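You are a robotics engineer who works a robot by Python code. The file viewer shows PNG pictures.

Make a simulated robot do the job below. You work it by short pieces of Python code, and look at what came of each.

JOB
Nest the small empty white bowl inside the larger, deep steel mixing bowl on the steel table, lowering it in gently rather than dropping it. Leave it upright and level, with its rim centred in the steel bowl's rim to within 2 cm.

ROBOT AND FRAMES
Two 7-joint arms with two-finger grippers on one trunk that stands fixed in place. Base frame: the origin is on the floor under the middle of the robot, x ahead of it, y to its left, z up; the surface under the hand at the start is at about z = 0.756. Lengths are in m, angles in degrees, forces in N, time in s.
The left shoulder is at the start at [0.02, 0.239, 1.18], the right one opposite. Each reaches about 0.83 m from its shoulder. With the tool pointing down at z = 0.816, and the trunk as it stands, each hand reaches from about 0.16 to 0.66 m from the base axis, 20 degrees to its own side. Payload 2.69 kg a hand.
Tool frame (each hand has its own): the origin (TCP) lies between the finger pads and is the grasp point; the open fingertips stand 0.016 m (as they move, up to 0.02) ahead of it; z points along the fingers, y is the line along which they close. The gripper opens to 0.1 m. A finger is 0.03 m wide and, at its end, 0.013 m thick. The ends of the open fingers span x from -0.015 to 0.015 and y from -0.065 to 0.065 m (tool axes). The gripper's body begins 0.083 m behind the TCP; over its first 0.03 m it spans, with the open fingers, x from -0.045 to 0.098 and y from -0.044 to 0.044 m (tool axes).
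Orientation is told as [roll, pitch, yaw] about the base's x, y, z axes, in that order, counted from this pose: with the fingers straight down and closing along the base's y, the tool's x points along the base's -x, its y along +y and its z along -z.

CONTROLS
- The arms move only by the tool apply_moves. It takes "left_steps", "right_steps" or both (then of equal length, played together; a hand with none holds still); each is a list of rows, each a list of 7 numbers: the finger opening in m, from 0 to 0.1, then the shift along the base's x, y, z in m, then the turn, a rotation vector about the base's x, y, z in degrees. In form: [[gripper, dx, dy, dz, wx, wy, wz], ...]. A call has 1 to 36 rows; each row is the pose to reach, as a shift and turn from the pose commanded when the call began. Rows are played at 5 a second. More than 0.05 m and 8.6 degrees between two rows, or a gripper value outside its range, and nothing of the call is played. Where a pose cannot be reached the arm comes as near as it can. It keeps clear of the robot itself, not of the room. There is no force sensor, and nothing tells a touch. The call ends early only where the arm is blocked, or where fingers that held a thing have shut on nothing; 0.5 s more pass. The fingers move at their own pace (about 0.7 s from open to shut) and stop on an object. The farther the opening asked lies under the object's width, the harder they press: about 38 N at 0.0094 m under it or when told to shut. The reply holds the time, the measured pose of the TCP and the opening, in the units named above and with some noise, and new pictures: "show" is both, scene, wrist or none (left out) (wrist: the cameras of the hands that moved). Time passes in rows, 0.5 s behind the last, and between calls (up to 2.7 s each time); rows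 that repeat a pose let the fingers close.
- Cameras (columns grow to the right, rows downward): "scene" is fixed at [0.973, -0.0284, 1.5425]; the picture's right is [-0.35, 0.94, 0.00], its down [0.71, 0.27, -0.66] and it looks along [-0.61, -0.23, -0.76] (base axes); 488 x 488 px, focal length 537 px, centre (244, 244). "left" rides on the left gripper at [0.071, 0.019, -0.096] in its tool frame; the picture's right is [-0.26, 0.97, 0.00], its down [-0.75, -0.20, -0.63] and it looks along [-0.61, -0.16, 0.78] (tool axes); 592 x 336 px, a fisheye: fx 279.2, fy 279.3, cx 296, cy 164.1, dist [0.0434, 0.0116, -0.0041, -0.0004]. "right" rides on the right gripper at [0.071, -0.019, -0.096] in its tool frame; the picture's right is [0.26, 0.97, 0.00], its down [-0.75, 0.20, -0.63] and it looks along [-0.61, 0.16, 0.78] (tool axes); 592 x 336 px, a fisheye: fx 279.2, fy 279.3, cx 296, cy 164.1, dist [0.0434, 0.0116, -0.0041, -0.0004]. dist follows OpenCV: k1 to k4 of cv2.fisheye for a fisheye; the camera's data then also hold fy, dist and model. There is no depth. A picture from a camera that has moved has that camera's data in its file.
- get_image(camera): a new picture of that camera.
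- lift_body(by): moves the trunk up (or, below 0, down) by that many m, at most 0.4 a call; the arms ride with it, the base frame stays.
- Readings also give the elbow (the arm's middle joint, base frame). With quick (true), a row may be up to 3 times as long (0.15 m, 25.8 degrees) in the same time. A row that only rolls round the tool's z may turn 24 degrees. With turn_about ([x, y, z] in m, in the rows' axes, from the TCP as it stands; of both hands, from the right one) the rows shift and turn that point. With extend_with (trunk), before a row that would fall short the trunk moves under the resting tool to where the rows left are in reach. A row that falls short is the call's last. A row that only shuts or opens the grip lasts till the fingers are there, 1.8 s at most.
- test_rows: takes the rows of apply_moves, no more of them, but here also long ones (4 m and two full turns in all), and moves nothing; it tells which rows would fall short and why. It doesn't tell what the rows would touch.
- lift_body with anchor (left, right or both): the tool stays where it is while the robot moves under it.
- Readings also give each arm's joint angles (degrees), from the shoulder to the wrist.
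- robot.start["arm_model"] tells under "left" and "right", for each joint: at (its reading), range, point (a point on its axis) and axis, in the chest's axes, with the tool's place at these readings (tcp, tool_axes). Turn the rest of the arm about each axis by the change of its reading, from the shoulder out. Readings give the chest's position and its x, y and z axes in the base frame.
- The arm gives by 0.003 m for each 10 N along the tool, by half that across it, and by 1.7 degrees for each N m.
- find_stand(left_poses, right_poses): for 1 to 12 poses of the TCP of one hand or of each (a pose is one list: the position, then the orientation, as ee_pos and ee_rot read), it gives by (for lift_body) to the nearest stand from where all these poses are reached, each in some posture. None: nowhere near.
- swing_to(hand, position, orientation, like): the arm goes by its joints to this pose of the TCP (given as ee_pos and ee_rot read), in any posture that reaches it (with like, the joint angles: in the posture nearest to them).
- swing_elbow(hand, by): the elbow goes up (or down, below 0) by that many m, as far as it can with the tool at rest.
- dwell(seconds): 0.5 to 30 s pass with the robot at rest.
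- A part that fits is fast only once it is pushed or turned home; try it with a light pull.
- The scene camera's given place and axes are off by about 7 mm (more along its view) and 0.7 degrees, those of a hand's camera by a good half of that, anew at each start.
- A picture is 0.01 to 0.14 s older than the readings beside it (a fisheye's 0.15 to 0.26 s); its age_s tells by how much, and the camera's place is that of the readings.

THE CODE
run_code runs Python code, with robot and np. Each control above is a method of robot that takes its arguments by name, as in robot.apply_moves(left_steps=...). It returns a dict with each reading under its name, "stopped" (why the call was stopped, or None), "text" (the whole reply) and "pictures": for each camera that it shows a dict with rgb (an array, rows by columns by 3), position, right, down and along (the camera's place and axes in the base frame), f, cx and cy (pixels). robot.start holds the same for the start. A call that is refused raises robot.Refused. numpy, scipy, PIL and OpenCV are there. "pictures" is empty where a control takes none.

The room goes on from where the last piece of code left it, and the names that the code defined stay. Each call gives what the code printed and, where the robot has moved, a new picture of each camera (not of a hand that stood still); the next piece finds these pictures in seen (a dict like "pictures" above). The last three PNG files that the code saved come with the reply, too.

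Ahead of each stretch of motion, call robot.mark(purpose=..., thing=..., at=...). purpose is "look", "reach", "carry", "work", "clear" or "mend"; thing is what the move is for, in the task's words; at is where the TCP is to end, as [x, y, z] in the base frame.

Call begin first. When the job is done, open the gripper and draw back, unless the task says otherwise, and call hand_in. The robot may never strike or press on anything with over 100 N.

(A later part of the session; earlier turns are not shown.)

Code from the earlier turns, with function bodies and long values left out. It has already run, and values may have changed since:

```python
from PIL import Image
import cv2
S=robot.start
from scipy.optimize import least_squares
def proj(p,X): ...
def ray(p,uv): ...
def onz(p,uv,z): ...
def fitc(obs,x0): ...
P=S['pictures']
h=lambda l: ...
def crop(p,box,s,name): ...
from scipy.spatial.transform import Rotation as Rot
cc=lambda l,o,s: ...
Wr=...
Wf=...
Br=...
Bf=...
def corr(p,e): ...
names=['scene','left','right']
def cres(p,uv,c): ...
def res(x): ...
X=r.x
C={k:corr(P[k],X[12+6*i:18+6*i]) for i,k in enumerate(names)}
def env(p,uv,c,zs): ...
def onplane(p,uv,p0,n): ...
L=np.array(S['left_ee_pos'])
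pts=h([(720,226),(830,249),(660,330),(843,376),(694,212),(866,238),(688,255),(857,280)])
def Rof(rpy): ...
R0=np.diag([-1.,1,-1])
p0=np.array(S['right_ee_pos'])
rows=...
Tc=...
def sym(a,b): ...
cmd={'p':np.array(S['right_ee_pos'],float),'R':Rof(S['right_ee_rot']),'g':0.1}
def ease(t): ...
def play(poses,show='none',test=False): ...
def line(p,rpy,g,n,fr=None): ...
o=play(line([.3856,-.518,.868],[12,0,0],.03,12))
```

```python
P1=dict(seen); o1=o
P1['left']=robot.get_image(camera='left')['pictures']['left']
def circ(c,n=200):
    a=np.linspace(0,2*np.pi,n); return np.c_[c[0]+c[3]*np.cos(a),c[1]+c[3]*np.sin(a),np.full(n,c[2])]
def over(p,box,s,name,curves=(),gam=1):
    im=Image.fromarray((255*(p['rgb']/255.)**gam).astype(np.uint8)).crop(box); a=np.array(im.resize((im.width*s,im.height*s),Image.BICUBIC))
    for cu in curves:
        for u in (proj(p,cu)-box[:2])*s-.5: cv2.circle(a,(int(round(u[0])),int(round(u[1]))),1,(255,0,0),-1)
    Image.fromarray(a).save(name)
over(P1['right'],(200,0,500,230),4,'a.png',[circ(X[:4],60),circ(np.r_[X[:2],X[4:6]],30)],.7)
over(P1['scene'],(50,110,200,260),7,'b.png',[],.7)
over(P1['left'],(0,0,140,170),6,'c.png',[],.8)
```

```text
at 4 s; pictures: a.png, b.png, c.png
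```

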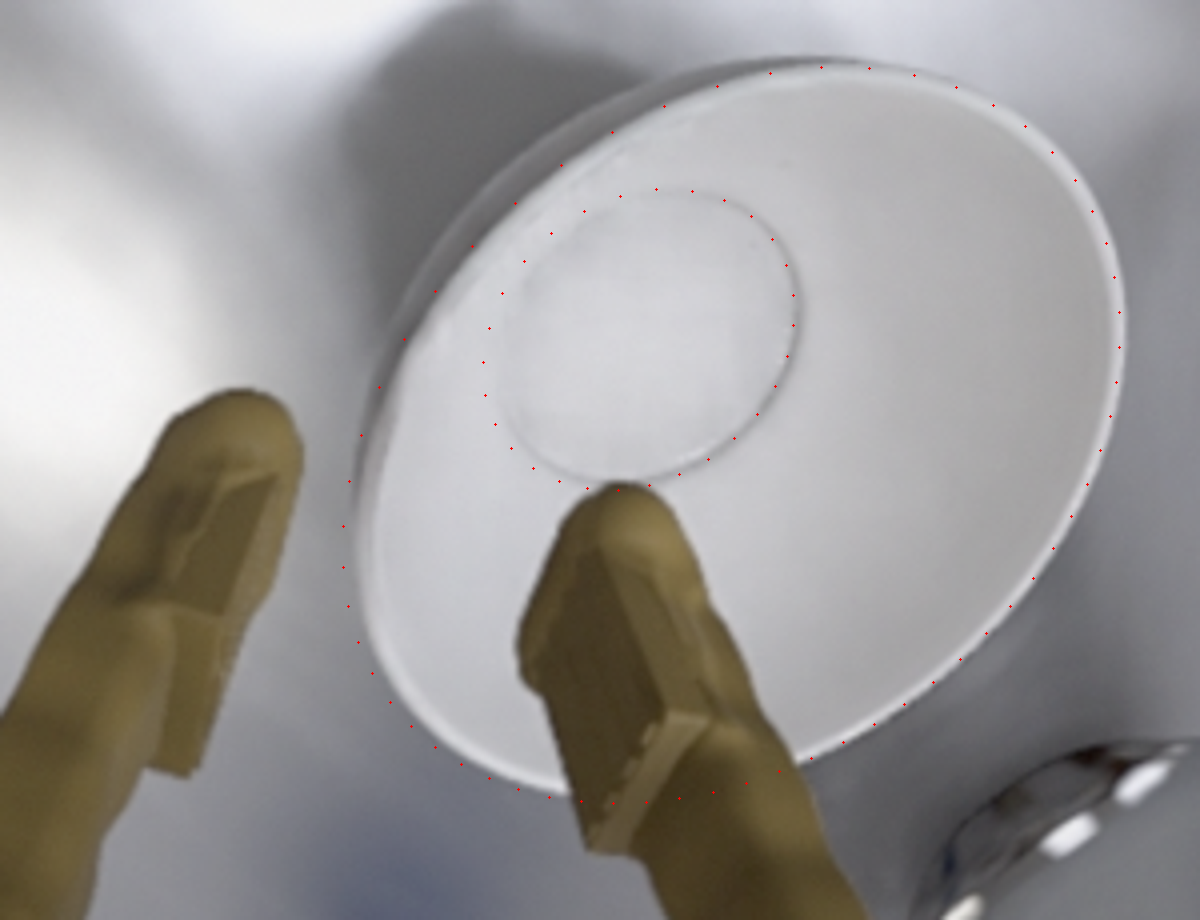

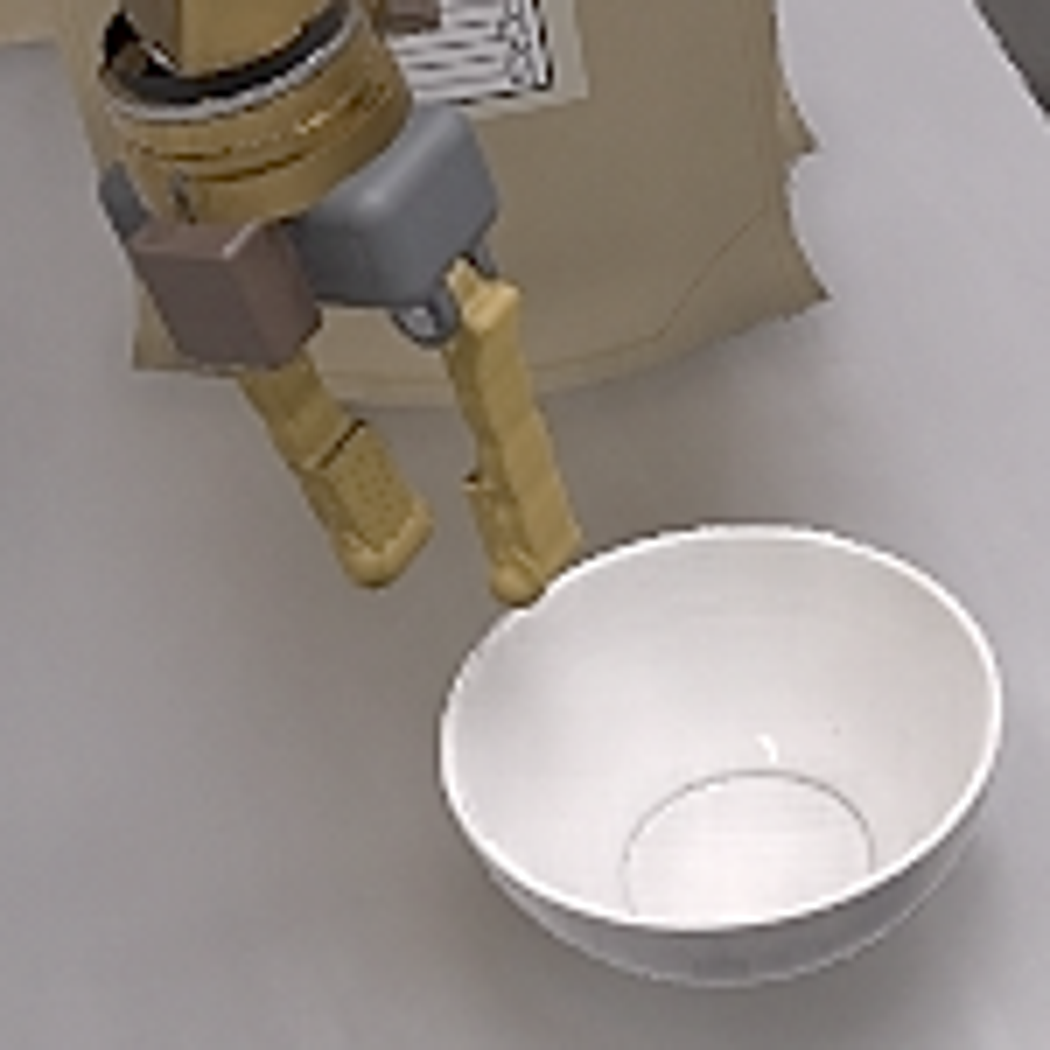

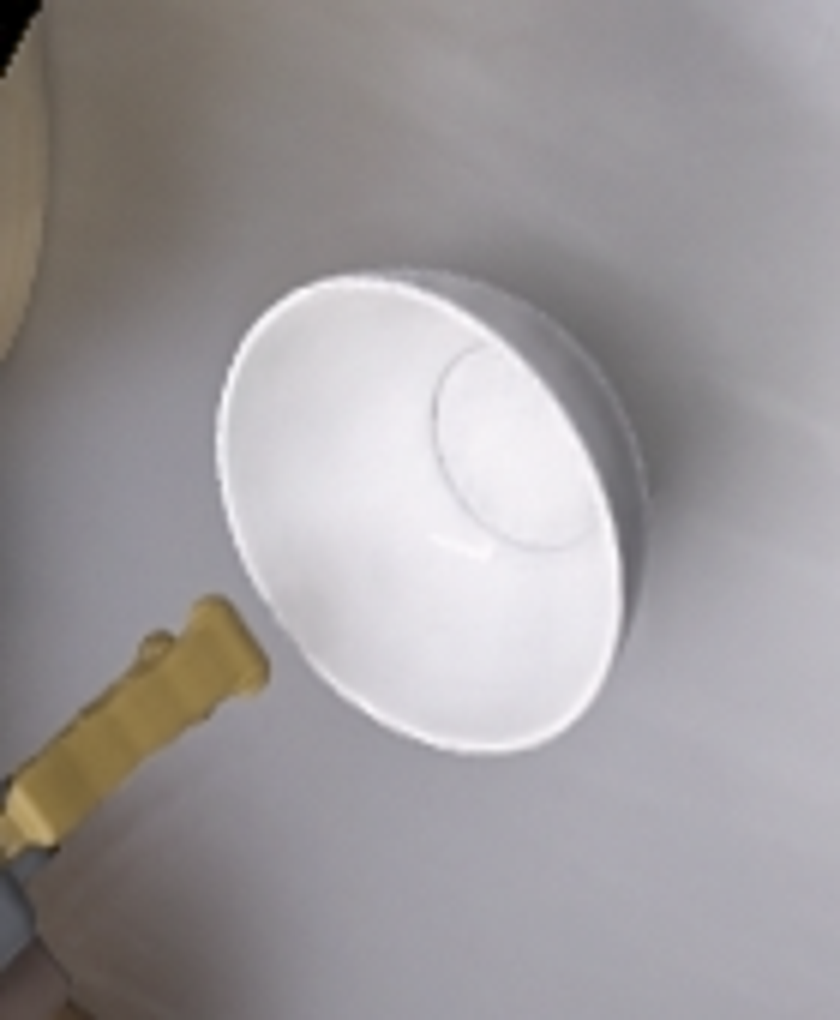

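```python
def toolR(rpy): return Rof(rpy).as_matrix()@R0
def intool(p,o,hand='right'):
    R=toolR(o[hand+'_ee_rot']); q=dict(p); q['position']=R.T@(p['position']-o[hand+'_ee_pos'])
    for k in('right','down','along'): q[k]=R.T@p[k]
    return q
Tc=intool(P['right'],S); print({k:v for k,v in Tc.items() if k!='rgb'})
print({k:v for k,v in intool(P1['right'],o1).items() if k!='rgb'})
def corrT(p,e):
    # correction given in tool axes, for any picture of the right camera
    A=np.array([p['right'],p['down'],p['along']]).T@np.array([Tc['right'],Tc['down'],Tc['along']])
    return corr(p,np.r_[A@e[:3],A@e[3:]])
a0=lambda l:cc(l,(100,70),4); b0=lambda l:cc(l,(350,120),4); a1=lambda l:cc(l,(200,0),4)
# pad rear near, pad rear far, pad front near
F={(0,-1):a0([(394,290),(386,457),(397,138)]),(0,1):b0([(254,273),(160,398),(240,142)]),
   (1,-1):a1([(224,614),(189,777),(277,472)]),(1,1):a1([(668,711),(586,848),(601,545)])}
piv={-1:a0([(346,877)]),1:b0([(332,762)])}
Wr1=a1([(1127,330),(1100,195),(1030,112),(930,70),(820,64),(700,92),(600,143),(500,228),(410,345),(356,550),(375,655),(440,742),(540,793),(830,754),(950,675),(1050,560),(1110,435)])
Wf1=a1([(801,310),(780,235),(720,192),(680,187),(770,403),(700,466),(560,473),(510,425)])
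def fing(y,st,sg):
    px,py,pz,w,ry,rz,fy,fz,ang=y
    Q=np.array([[w,ry,rz],[-w,ry,rz],[w,fy,fz]])
    if st: Q=Rot.from_rotvec([ang*st,0,0]).apply(Q-[0,py,pz])+[0,py,pz]
    return Q*[1,sg,1]
def res2(x):
    C={'scene':corr(P['scene'],x[12:18]),'left':corr(P['left'],x[18:24]),'right':corrT(P['right'],x[24:30])}
    cs=[x[0:4],np.r_[x[:2],x[4:6]],x[6:10],np.r_[x[6:8],x[10:12]]]
    o=[]
    for ob,c in zip((Wr,Wf,Br,Bf),cs):
        for k,uv in ob: o.append(cres(C[k],uv,c)/0.6)
    c1=corrT(P1['right'],x[24:30]); o+=[cres(c1,Wr1,cs[0])/.8,cres(c1,Wf1,cs[1])/.8]
    t=corr(Tc,x[24:30]); y=x[30:]
    for (st,sg),uv in F.items(): o.append((proj(t,fing(y,st,sg))-uv).ravel()/.7)
    for sg,uv in piv.items(): o.append((proj(t,y[:3]*[1,sg,1])-uv).ravel()/.7)
    sg=np.r_[[.005]*3,[np.radians(.5)]*3]
    o+= [x[12:18]/sg,x[18:24]/sg/.6,x[24:30]/sg/.6]
    return np.concatenate(o)
r=least_squares(res2,np.r_[X[:24],np.zeros(6),.018,.03,-.075,.01,.043,-.017,.05,.005,.4],x_scale=.01)
X2=r.x; sd=np.sqrt(np.diag(np.linalg.inv(r.jac.T@r.jac)))
print(X2[:12]);print(sd[:12]);print(X2[12:30].reshape(3,6));print(X2[30:],np.std(r.fun))
print(fing(X2[30:],0,1),fing(X2[30:],1,1),fing(X2[30:],1.38,1),sep='\n')
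c1=corrT(P1['right'],X2[24:30]); zs=np.arange(.775,.83,.005)
print(np.c_[zs,env(c1,a1([(385,345),(410,285),(450,222),(500,170),(560,123),(630,90),(700,68),(770,57)]),X2[:2],zs)])
print('inner rim r',np.linalg.norm(onz(c1,a1([(1112,330),(1020,125),(900,82),(1040,550),(940,665)]),X2[2]-.001)[:,:2]-X2[:2],axis=1))
```

```text
{'position': array([ 0.0709, -0.0188, -0.0948]), 'right': array([0.2579, 0.9662, 0.0018]), 'down': array([-0.7494,  0.2012, -0.6309]), 'along': array([-0.6099,  0.1614,  0.7759]), 'f': 279.2, 'cx': 296.0, 'cy': 164.1, 'fy': 279.3, 'dist': array([ 0.0434,  0.0116, -0.0041, -0.0004]), 'model': 'fisheye', 'age_s': 0.178}
{'position': array([ 0.0708, -0.02  , -0.0942]), 'right': array([0.2585, 0.966 , 0.0002]), 'down': array([-0.7513,  0.2011, -0.6285]), 'along': array([-0.6072,  0.1623,  0.7778]), 'f': 279.2, 'cx': 296.0, 'cy': 164.1, 'fy': 279.3, 'dist': array([ 0.0434,  0.0116, -0.0041, -0.0004]), 'model': 'fisheye', 'age_s': 0.182}
[ 0.3847 -0.4405  0.8238  0.0732  0.7655  0.0347  0.5551 -0.1612  0.8799  0.1283  0.7603  0.0555]
[0.002  0.0008 0.0018 0.0003 0.0018 0.0002 0.002  0.0013 0.0019 0.0005 0.0024 0.0004]
[[-0.0035 -0.007  -0.0009  0.0078 -0.0031  0.0135]
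 [ 0.0015 -0.     -0.0043  0.0036 -0.0042 -0.0052]
 [-0.001  -0.0035 -0.0019  0.0053  0.0051 -0.    ]]
[ 0.0117  0.0308 -0.0719  0.0102  0.0419 -0.0194  0.0495  0.0061  0.3899] 0.8883181513408686
[[ 0.0102  0.0419 -0.0194]
 [-0.0102  0.0419 -0.0194]
 [ 0.0102  0.0495  0.0061]]
[[ 0.0102  0.0211 -0.0191]
 [-0.0102  0.0211 -0.0191]
 [ 0.0102  0.0185  0.0073]]
[[ 0.0102  0.0134 -0.0211]
 [-0.0102  0.0134 -0.0211]
 [ 0.0102  0.0069  0.0046]]
[[0.775  0.0569]
 [0.78   0.0591]
 [0.785  0.0614]
 [0.79   0.0636]
 [0.795  0.0657]
 [0.8    0.0675]
 [0.805  0.0693]
 [0.81   0.0708]
 [0.815  0.0723]
 [0.82   0.0738]
 [0.825  0.0755]]
inner rim r [0.07   0.0717 0.0707 0.0686 0.0693]
at 4 s; pictures: none, as the robot has not moved
```

```python
g=robot.get_image(camera='right'); print(g.keys()); print(g['text'])
for i in range(5):
    g=robot.get_image(camera='right'); print(g.get('right_ee_pos'),g.get('right_ee_rot'),g['pictures']['right']['position'],g.get('clock'))
print(P1['right']['position'], P1['right']['position']-toolR([12,0,0])@[.071,-.019,-.096], P['right']['position']-toolR(S['right_ee_rot'])@[.071,-.019,-.096])
```

```text
dict_keys(['stopped', 'text', 'taken', 'pictures'])
taken
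None None [ 0.3119 -0.5556  0.9567] None
None None [ 0.3119 -0.5556  0.9567] None
None None [ 0.3119 -0.5556  0.9567] None
None None [ 0.3119 -0.5556  0.9567] None
None None [ 0.3119 -0.5556  0.9567] None
[ 0.3119 -0.5556  0.9567] [ 0.3829 -0.5171  0.8667] [ 0.3619 -0.4885  1.1346]
at 4 s; pictures: none, as the robot has not moved
```

```python
cmd['p']=np.array([.3835,-.517,.868])
G=np.array([.3847,-.5119,.821])
robot.mark(purpose='reach',thing='small white bowl',at=list(G))
ps=line(G,[14,0,0],.03,6)
ps+=[(0.0,G,Rof([14,0,0]))]
o2=play(ps)
```

```text
clock: 6.2
left_ee_pos: [0.4263, -0.0595, 1.0991]
left_ee_rot: [0.1, 0.1, 0.0]
left_grip_width: 0.0998
left_joint angles: [115.7, 2.8, 81.5, 83.0, 115.5, 86.6, -102.4]
left_elbow: [0.3129, 0.2225, 1.3143]
right_ee_pos: [0.3859, -0.5112, 0.8211]
right_ee_rot: [14.2, 0.1, -0.1]
right_grip_width: 0.0049
right_joint angles: [123.4, 49.9, -9.0, 84.7, -10.4, -37.3, -38.1]
right_elbow: [0.2061, -0.4852, 1.2697]
right joints allow a turn about the tool's z of: [250.0, -160.0]
trunk travel left (down, up): [-0.407, 0.283]
chest position: [0.0201, 0.0003, 1.1797]
chest axes: [[0.9998, 0.0001, -0.0174], [-0.0001, 1.0, 0.0001], [0.0174, -0.0001, 0.9998]]
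at 6 s; pictures: scene, right
```

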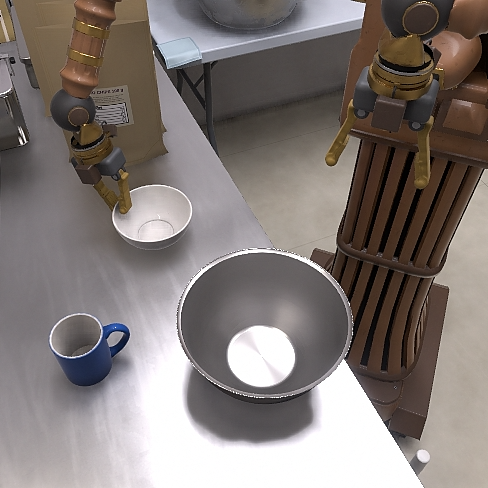

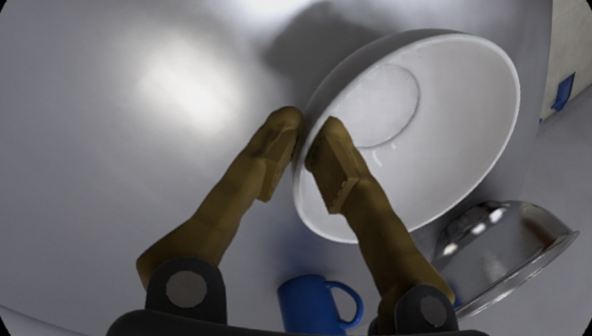

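```python
P2=dict(seen)
robot.mark(purpose='carry',thing='small white bowl',at=[.555,-.228,.824])
o3=play(line(G+[0.002,0.003,.04],[14,0,0],0.0,5))
```

```text
clock: 7.6
left_ee_pos: [0.4263, -0.0596, 1.0993]
left_ee_rot: [0.1, 0.1, 0.0]
left_grip_width: 0.0998
left_joint angles: [115.7, 2.7, 81.5, 82.9, 115.5, 86.6, -102.5]
left_elbow: [0.3129, 0.2225, 1.3143]
right_ee_pos: [0.3856, -0.5098, 0.8616]
right_ee_rot: [14.2, 0.0, 0.0]
right_grip_width: 0.0068
right_joint angles: [132.0, 47.9, -14.0, 88.5, -11.0, -39.7, -36.5]
right_elbow: [0.1966, -0.4819, 1.3006]
right joints allow a turn about the tool's z of: [250.0, -160.0]
trunk travel left (down, up): [-0.407, 0.283]
chest position: [0.0199, 0.0003, 1.1797]
chest axes: [[0.9999, 0.0001, -0.0172], [-0.0001, 1.0, 0.0001], [0.0172, -0.0001, 0.9999]]
at 8 s; pictures: scene, right
```

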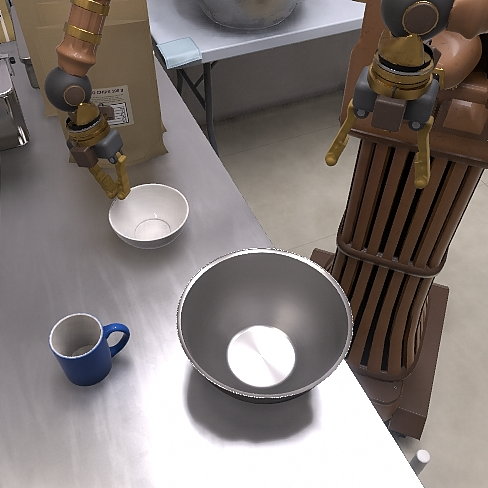

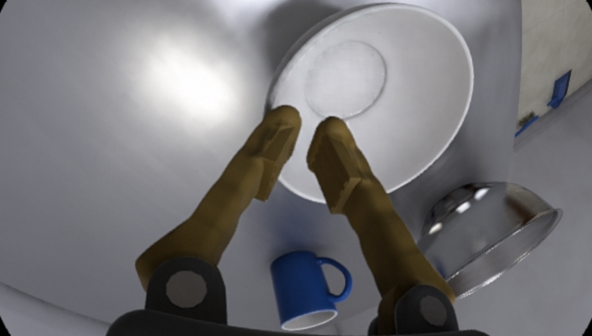

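```python
P3=dict(seen); P3['left']=robot.get_image(camera='left')['pictures']['left']
over(P3['right'],(200,0,500,230),4,'a.png',[],.7)
over(P3['scene'],(50,110,200,260),7,'b.png',[],.7)
over(P3['left'],(0,0,140,170),6,'c.png',[],.8)
print(o3['stopped'])
```

```text
None
at 8 s; pictures: a.png, b.png, c.png
```

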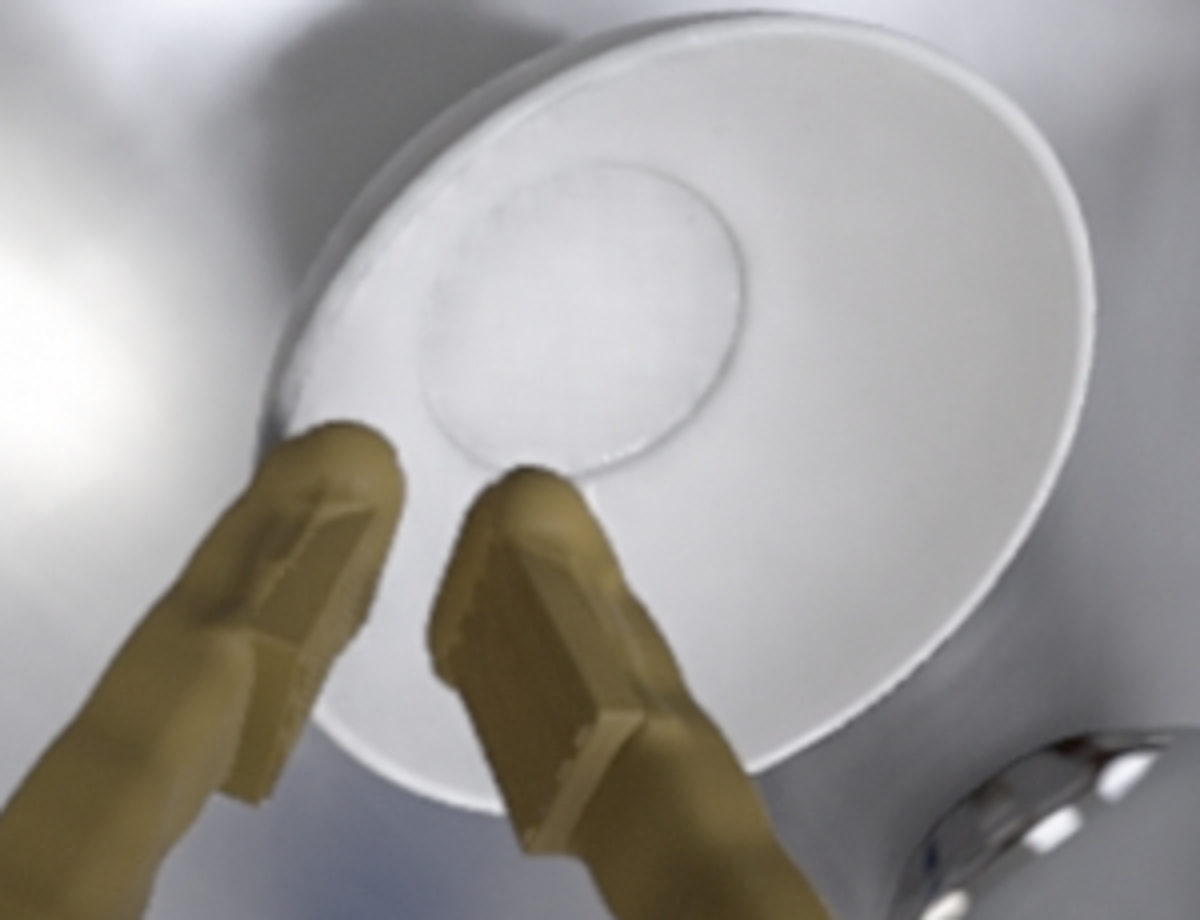

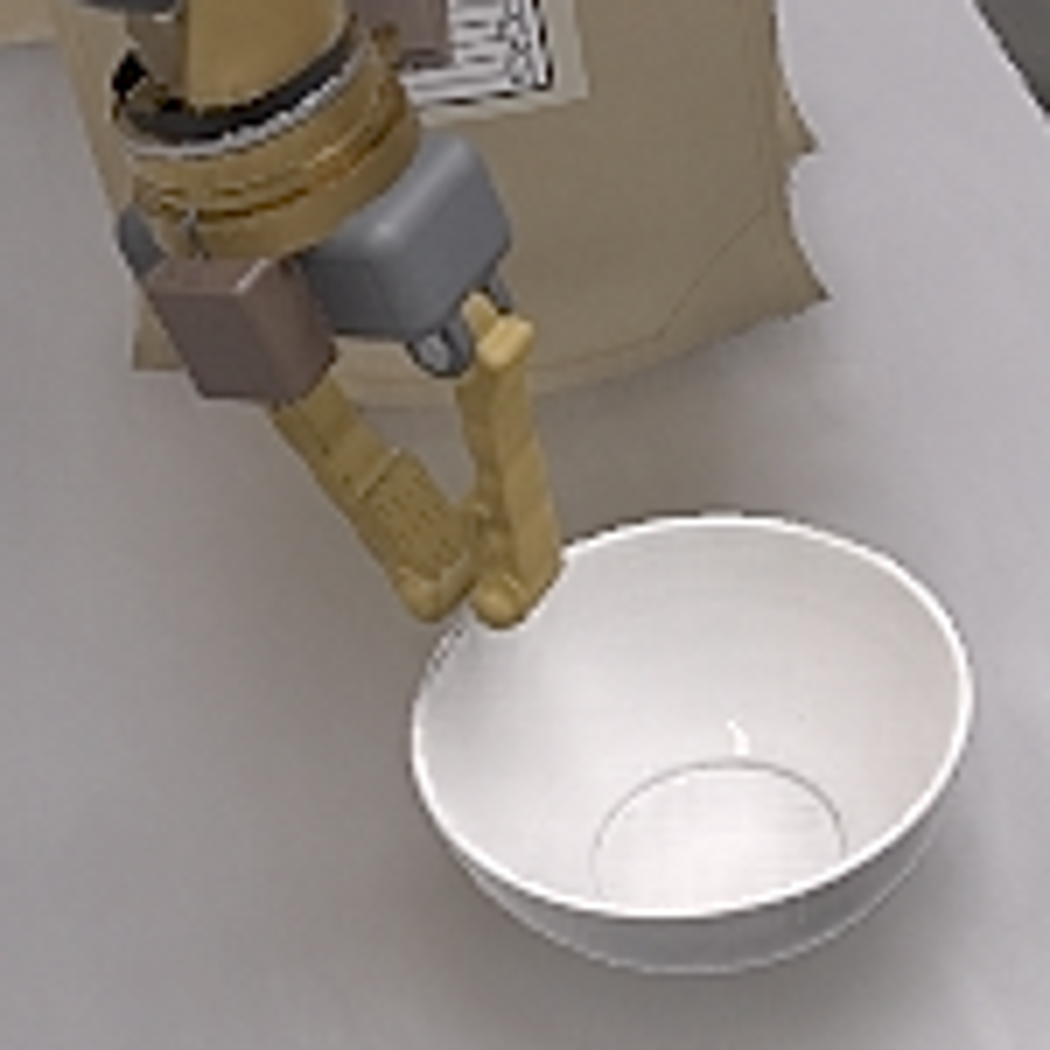

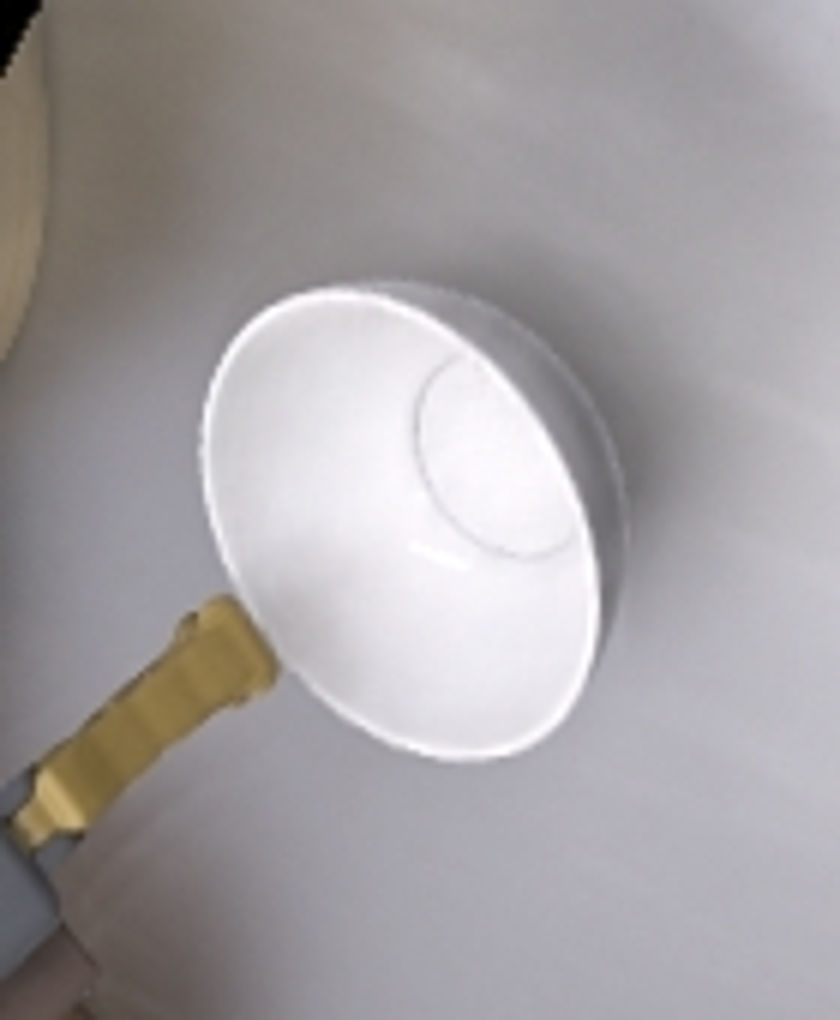

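```python
def cams(Pk):
    d={}
    if 'scene' in Pk: d['scene']=corr(Pk['scene'],X2[12:18])
    if 'left' in Pk: d['left']=corr(Pk['left'],X2[18:24])
    if 'right' in Pk: d['right']=corrT(Pk['right'],X2[24:30])
    return d
def bowlc(x,R_,dz,n=720):
    a=np.linspace(0,2*np.pi,n)
    return Rot.from_rotvec([x[3],x[4],0],degrees=True).apply(np.c_[R_*np.cos(a),R_*np.sin(a),np.full(n,dz)])+x[:3]
def dcur(cu,uv):
    i=np.argmin(((uv[:,None]-cu[None,:-1])**2).sum(2),1); t=cu[i+1]-cu[i]; t/=np.linalg.norm(t,axis=1)[:,None]; e=uv-cu[i]
    return e[:,0]*t[:,1]-e[:,1]*t[:,0]
def fitb(Cm,rim,flo,x0):
    def f(x):
        return np.concatenate([dcur(proj(Cm[k],bowlc(x,X2[3],0)),uv) for k,uv in rim.items()]+[dcur(proj(Cm[k],bowlc(x,X2[5],X2[4]-X2[2])),uv) for k,uv in flo.items()])
    r=least_squares(f,x0,x_scale=[.01,.01,.01,5,5]); return r.x,np.std(r.fun)
s1=lambda l:cc(l,(50,110),7); l1=lambda l:cc(l,(0,0),6)
x3=fitb(cams(P3),{'right':a1([(1096,310),(1065,160),(990,72),(880,25),(760,15),(620,52),(480,128),(350,250),(380,772),(470,810),(830,740),(960,640),(1060,485)]),
 'scene':s1([(411,740),(973,695),(720,513),(670,920),(860,545),(940,608),(900,840),(480,858),(610,531)]),
 'left':l1([(199,450),(340,287),(465,762),(601,610),(240,335),(480,352),(560,465),(350,720),(560,715)])},
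 {'right':a1([(745,290),(710,205),(610,162),(700,410),(610,465),(425,390)]),'scene':s1([(594,865),(725,761),(845,840)]),'left':l1([(416,430),(460,357),(530,556),(450,515)])},[.385,-.447,.824,0,0])
print(x3)
g=robot.get_image(camera='right')['pictures']['right']
over(P2['right'],(230,70,400,250),6,'a.png',[],.6)
over(g,(230,70,400,250),6,'b.png',[],.6)
over(P2['scene'],(70,140,200,260),8,'c.png',[],.7)
```

```text
(array([ 0.3845, -0.4493,  0.8266, -0.029 , -0.3144]), np.float64(0.8190996462161012))
at 8 s; pictures: a.png, b.png, c.png
```

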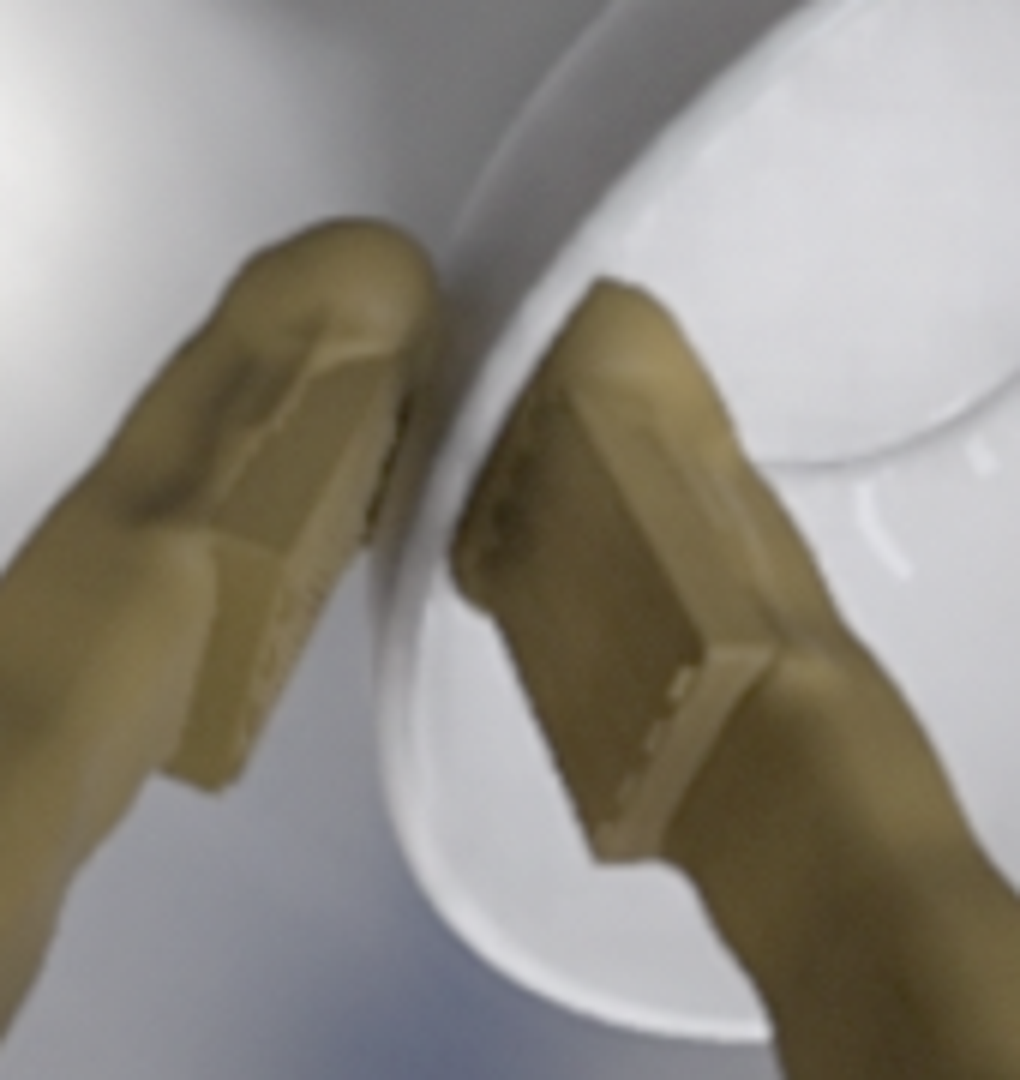

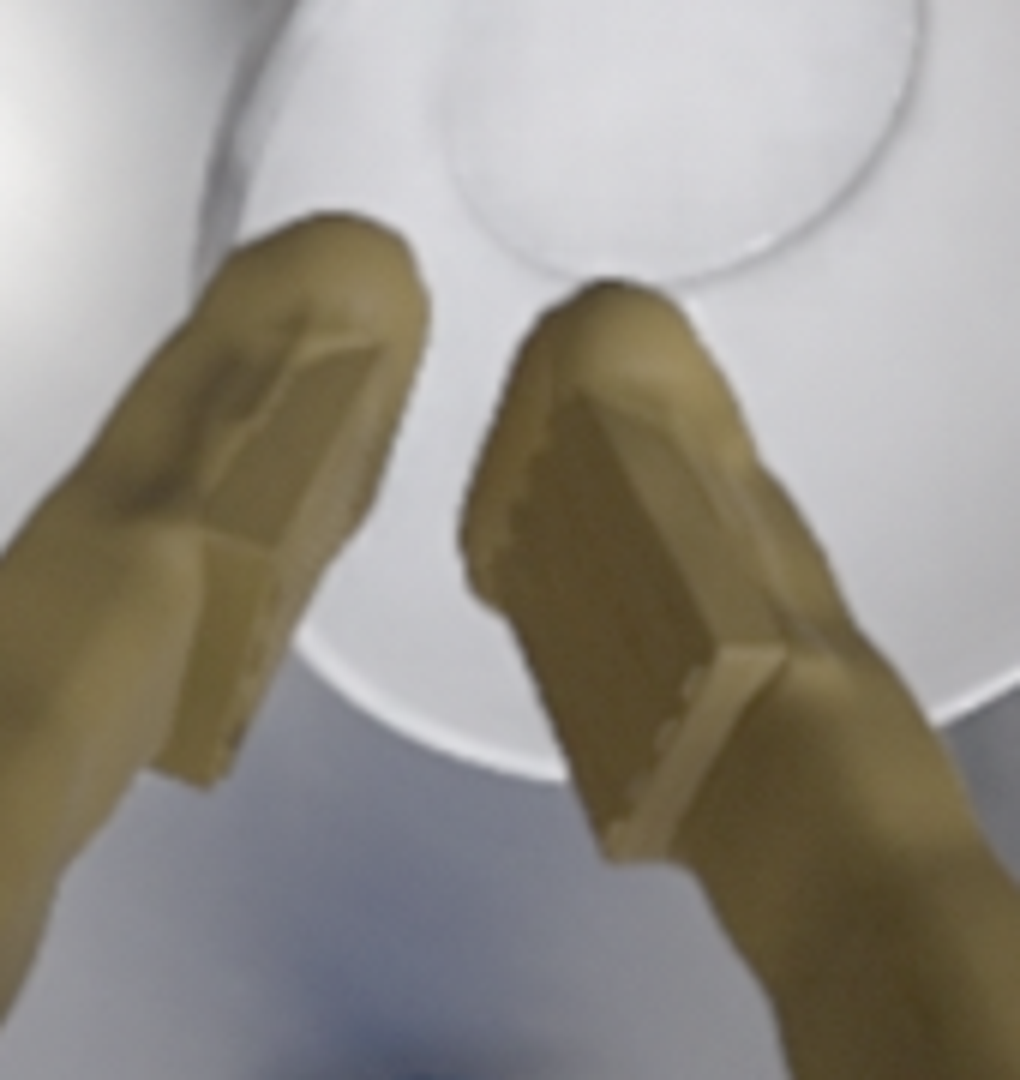

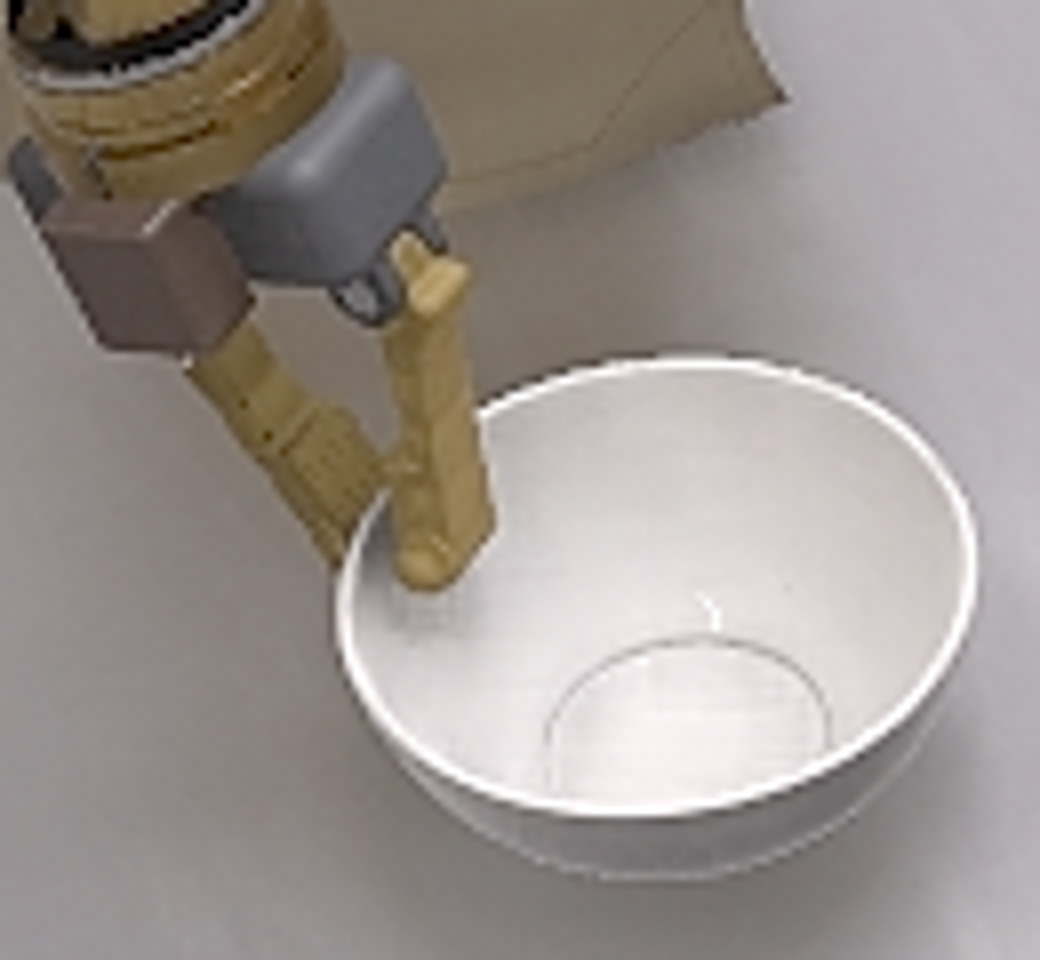

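```python
robot.mark(purpose='mend',thing='small white bowl',at=list(cmd['p']))
o4=robot.dwell(seconds=0.5); print(o4['text'])
P4={k:robot.get_image(camera=k)['pictures'][k] for k in names}
over(P4['right'],(200,0,500,230),4,'a.png',[],.7)
over(P4['scene'],(50,110,200,260),7,'b.png',[],.7)
over(P4['left'],(0,0,140,170),6,'c.png',[],.8)
```

```text
clock: 8.4
left_ee_pos: [0.4263, -0.0596, 1.0993]
left_ee_rot: [0.1, 0.1, 0.0]
left_grip_width: 0.0998
left_joint angles: [115.7, 2.8, 81.5, 82.9, 115.5, 86.6, -102.5]
left_elbow: [0.3129, 0.2225, 1.3143]
right_ee_pos: [0.3857, -0.5099, 0.8615]
right_ee_rot: [14.2, 0.0, 0.0]
right_grip_width: 0.0001
right_joint angles: [132.0, 47.9, -14.0, 88.4, -11.0, -39.7, -36.5]
right_elbow: [0.1967, -0.4821, 1.3004]
trunk travel left (down, up): [-0.407, 0.283]
chest position: [0.02, 0.0003, 1.1797]
chest axes: [[0.9999, 0.0, -0.0173], [0.0, 1.0, 0.0001], [0.0173, -0.0001, 0.9999]]
at 8 s; pictures: scene, right, a.png, b.png, c.png
```

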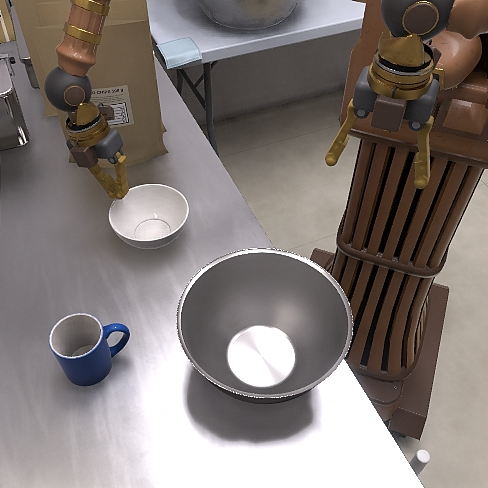

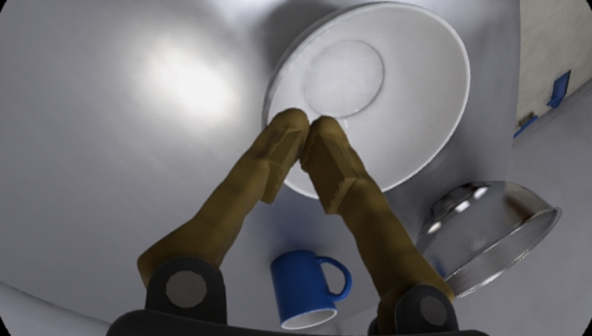

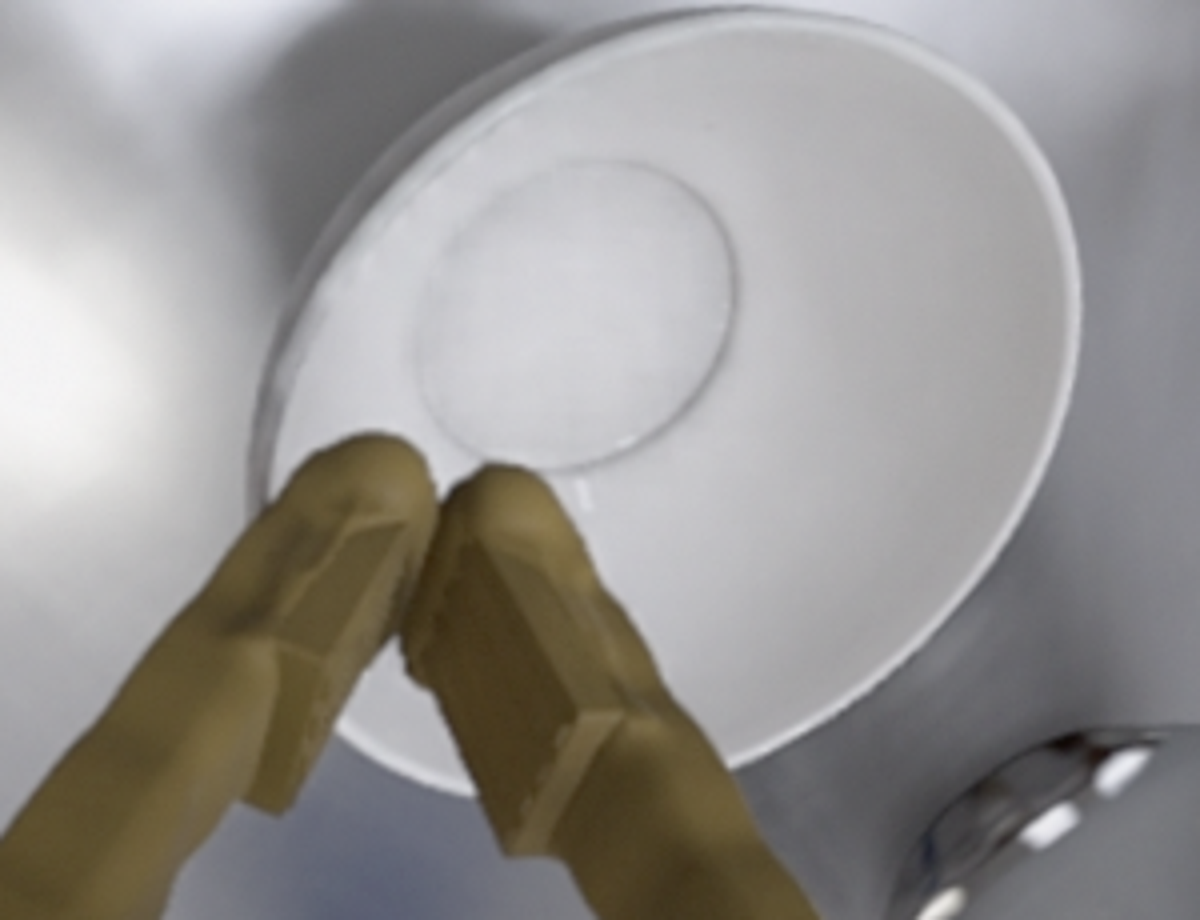

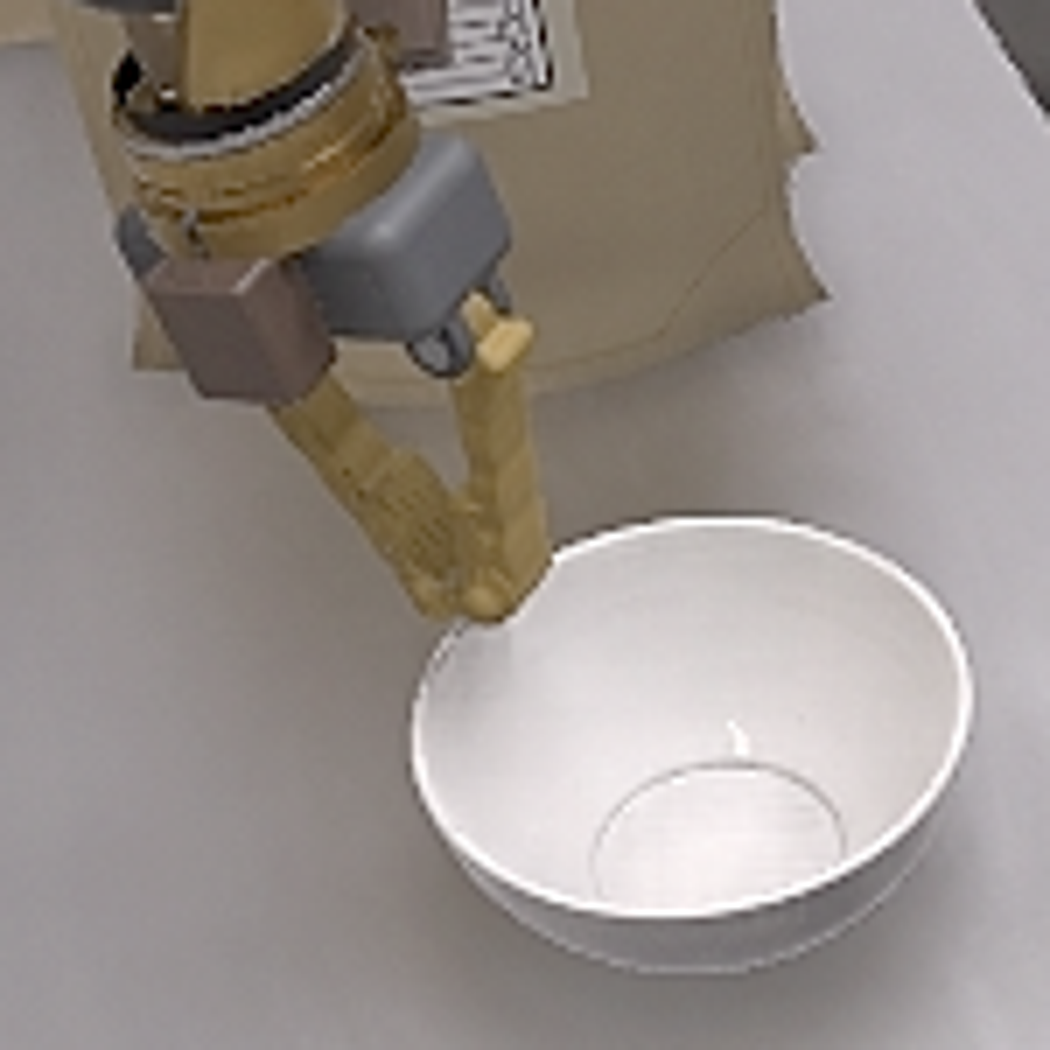

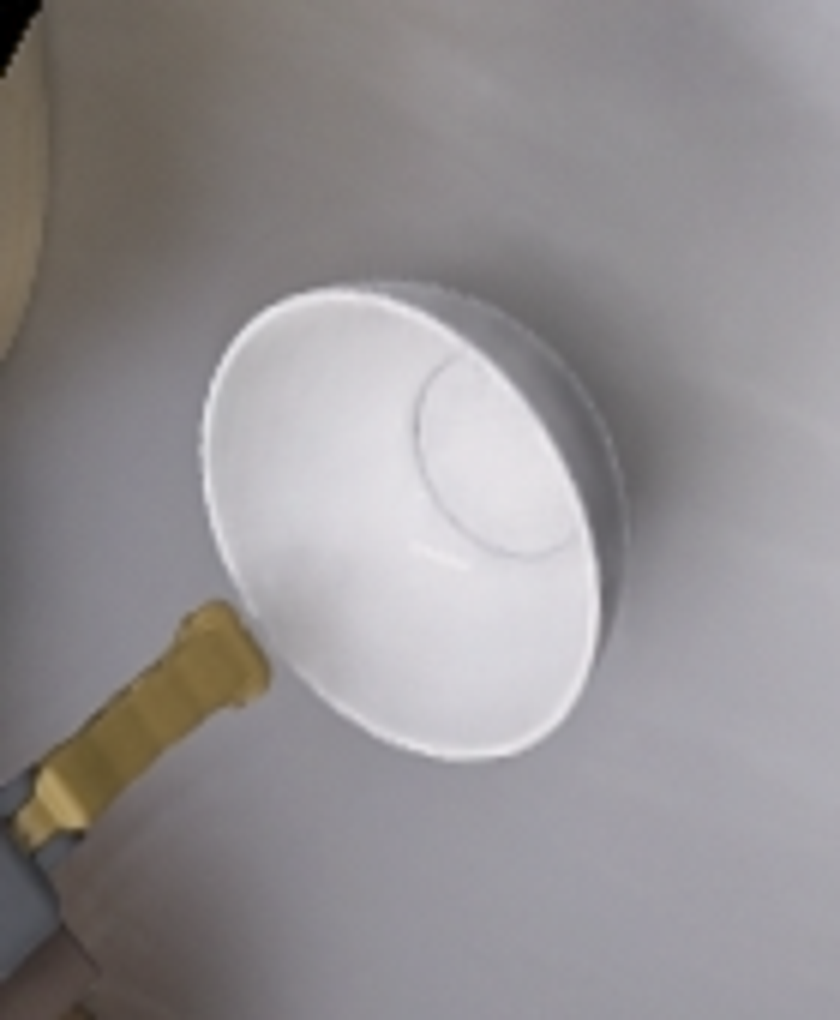

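```python
x4=fitb(cams(P4),{'right':a1([(1082,300),(1052,155),(975,62),(870,17),(750,10),(610,47),(470,122),(340,245),(365,752),(460,795),(800,740),(945,628),(1045,475)]),
 'scene':s1([(411,740),(973,695),(720,515),(670,920),(860,546),(940,609),(900,840),(480,858),(610,532)]),
 'left':l1([(199,450),(340,287),(465,762),(601,610),(240,335),(480,352),(560,465),(350,720),(560,715)])},
 {'right':a1([(737,285),(702,200),(605,159),(690,405),(590,462),(420,390)]),'scene':s1([(594,865),(725,762),(845,840)]),'left':l1([(416,430),(460,357),(530,556),(450,515)])},[.385,-.447,.824,0,0])
print(x4)
print([ (k,P3[k]['age_s']) for k in P3], g['age_s'])
C4=cams(P4)
over(C4['right'],(200,0,500,230),4,'a.png',[bowlc(x4[0],X2[3],0,60),bowlc(x4[0],X2[5],X2[4]-X2[2],30)],.7)
over(C4['right'],(400,160,592,336),5,'b.png',[circ(X2[6:10],80)],.7)
print('steel inner rim r',np.linalg.norm(onz(C4['scene'],cc([(82,420),(913,455),(490,92),(200,200),(800,205)],(165,235),5),.879)[:,:2]-X2[6:8],axis=1))
```

```text
(array([ 0.3844, -0.4502,  0.8243, -0.5627, -0.0537]), np.float64(0.7506333050074051))
[('scene', 0.036), ('right', 0.191), ('left', 0.211)] 0.16
steel inner rim r [0.1208 0.1208 0.1171 0.1161 0.1199]
at 8 s; pictures: a.png, b.png
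```

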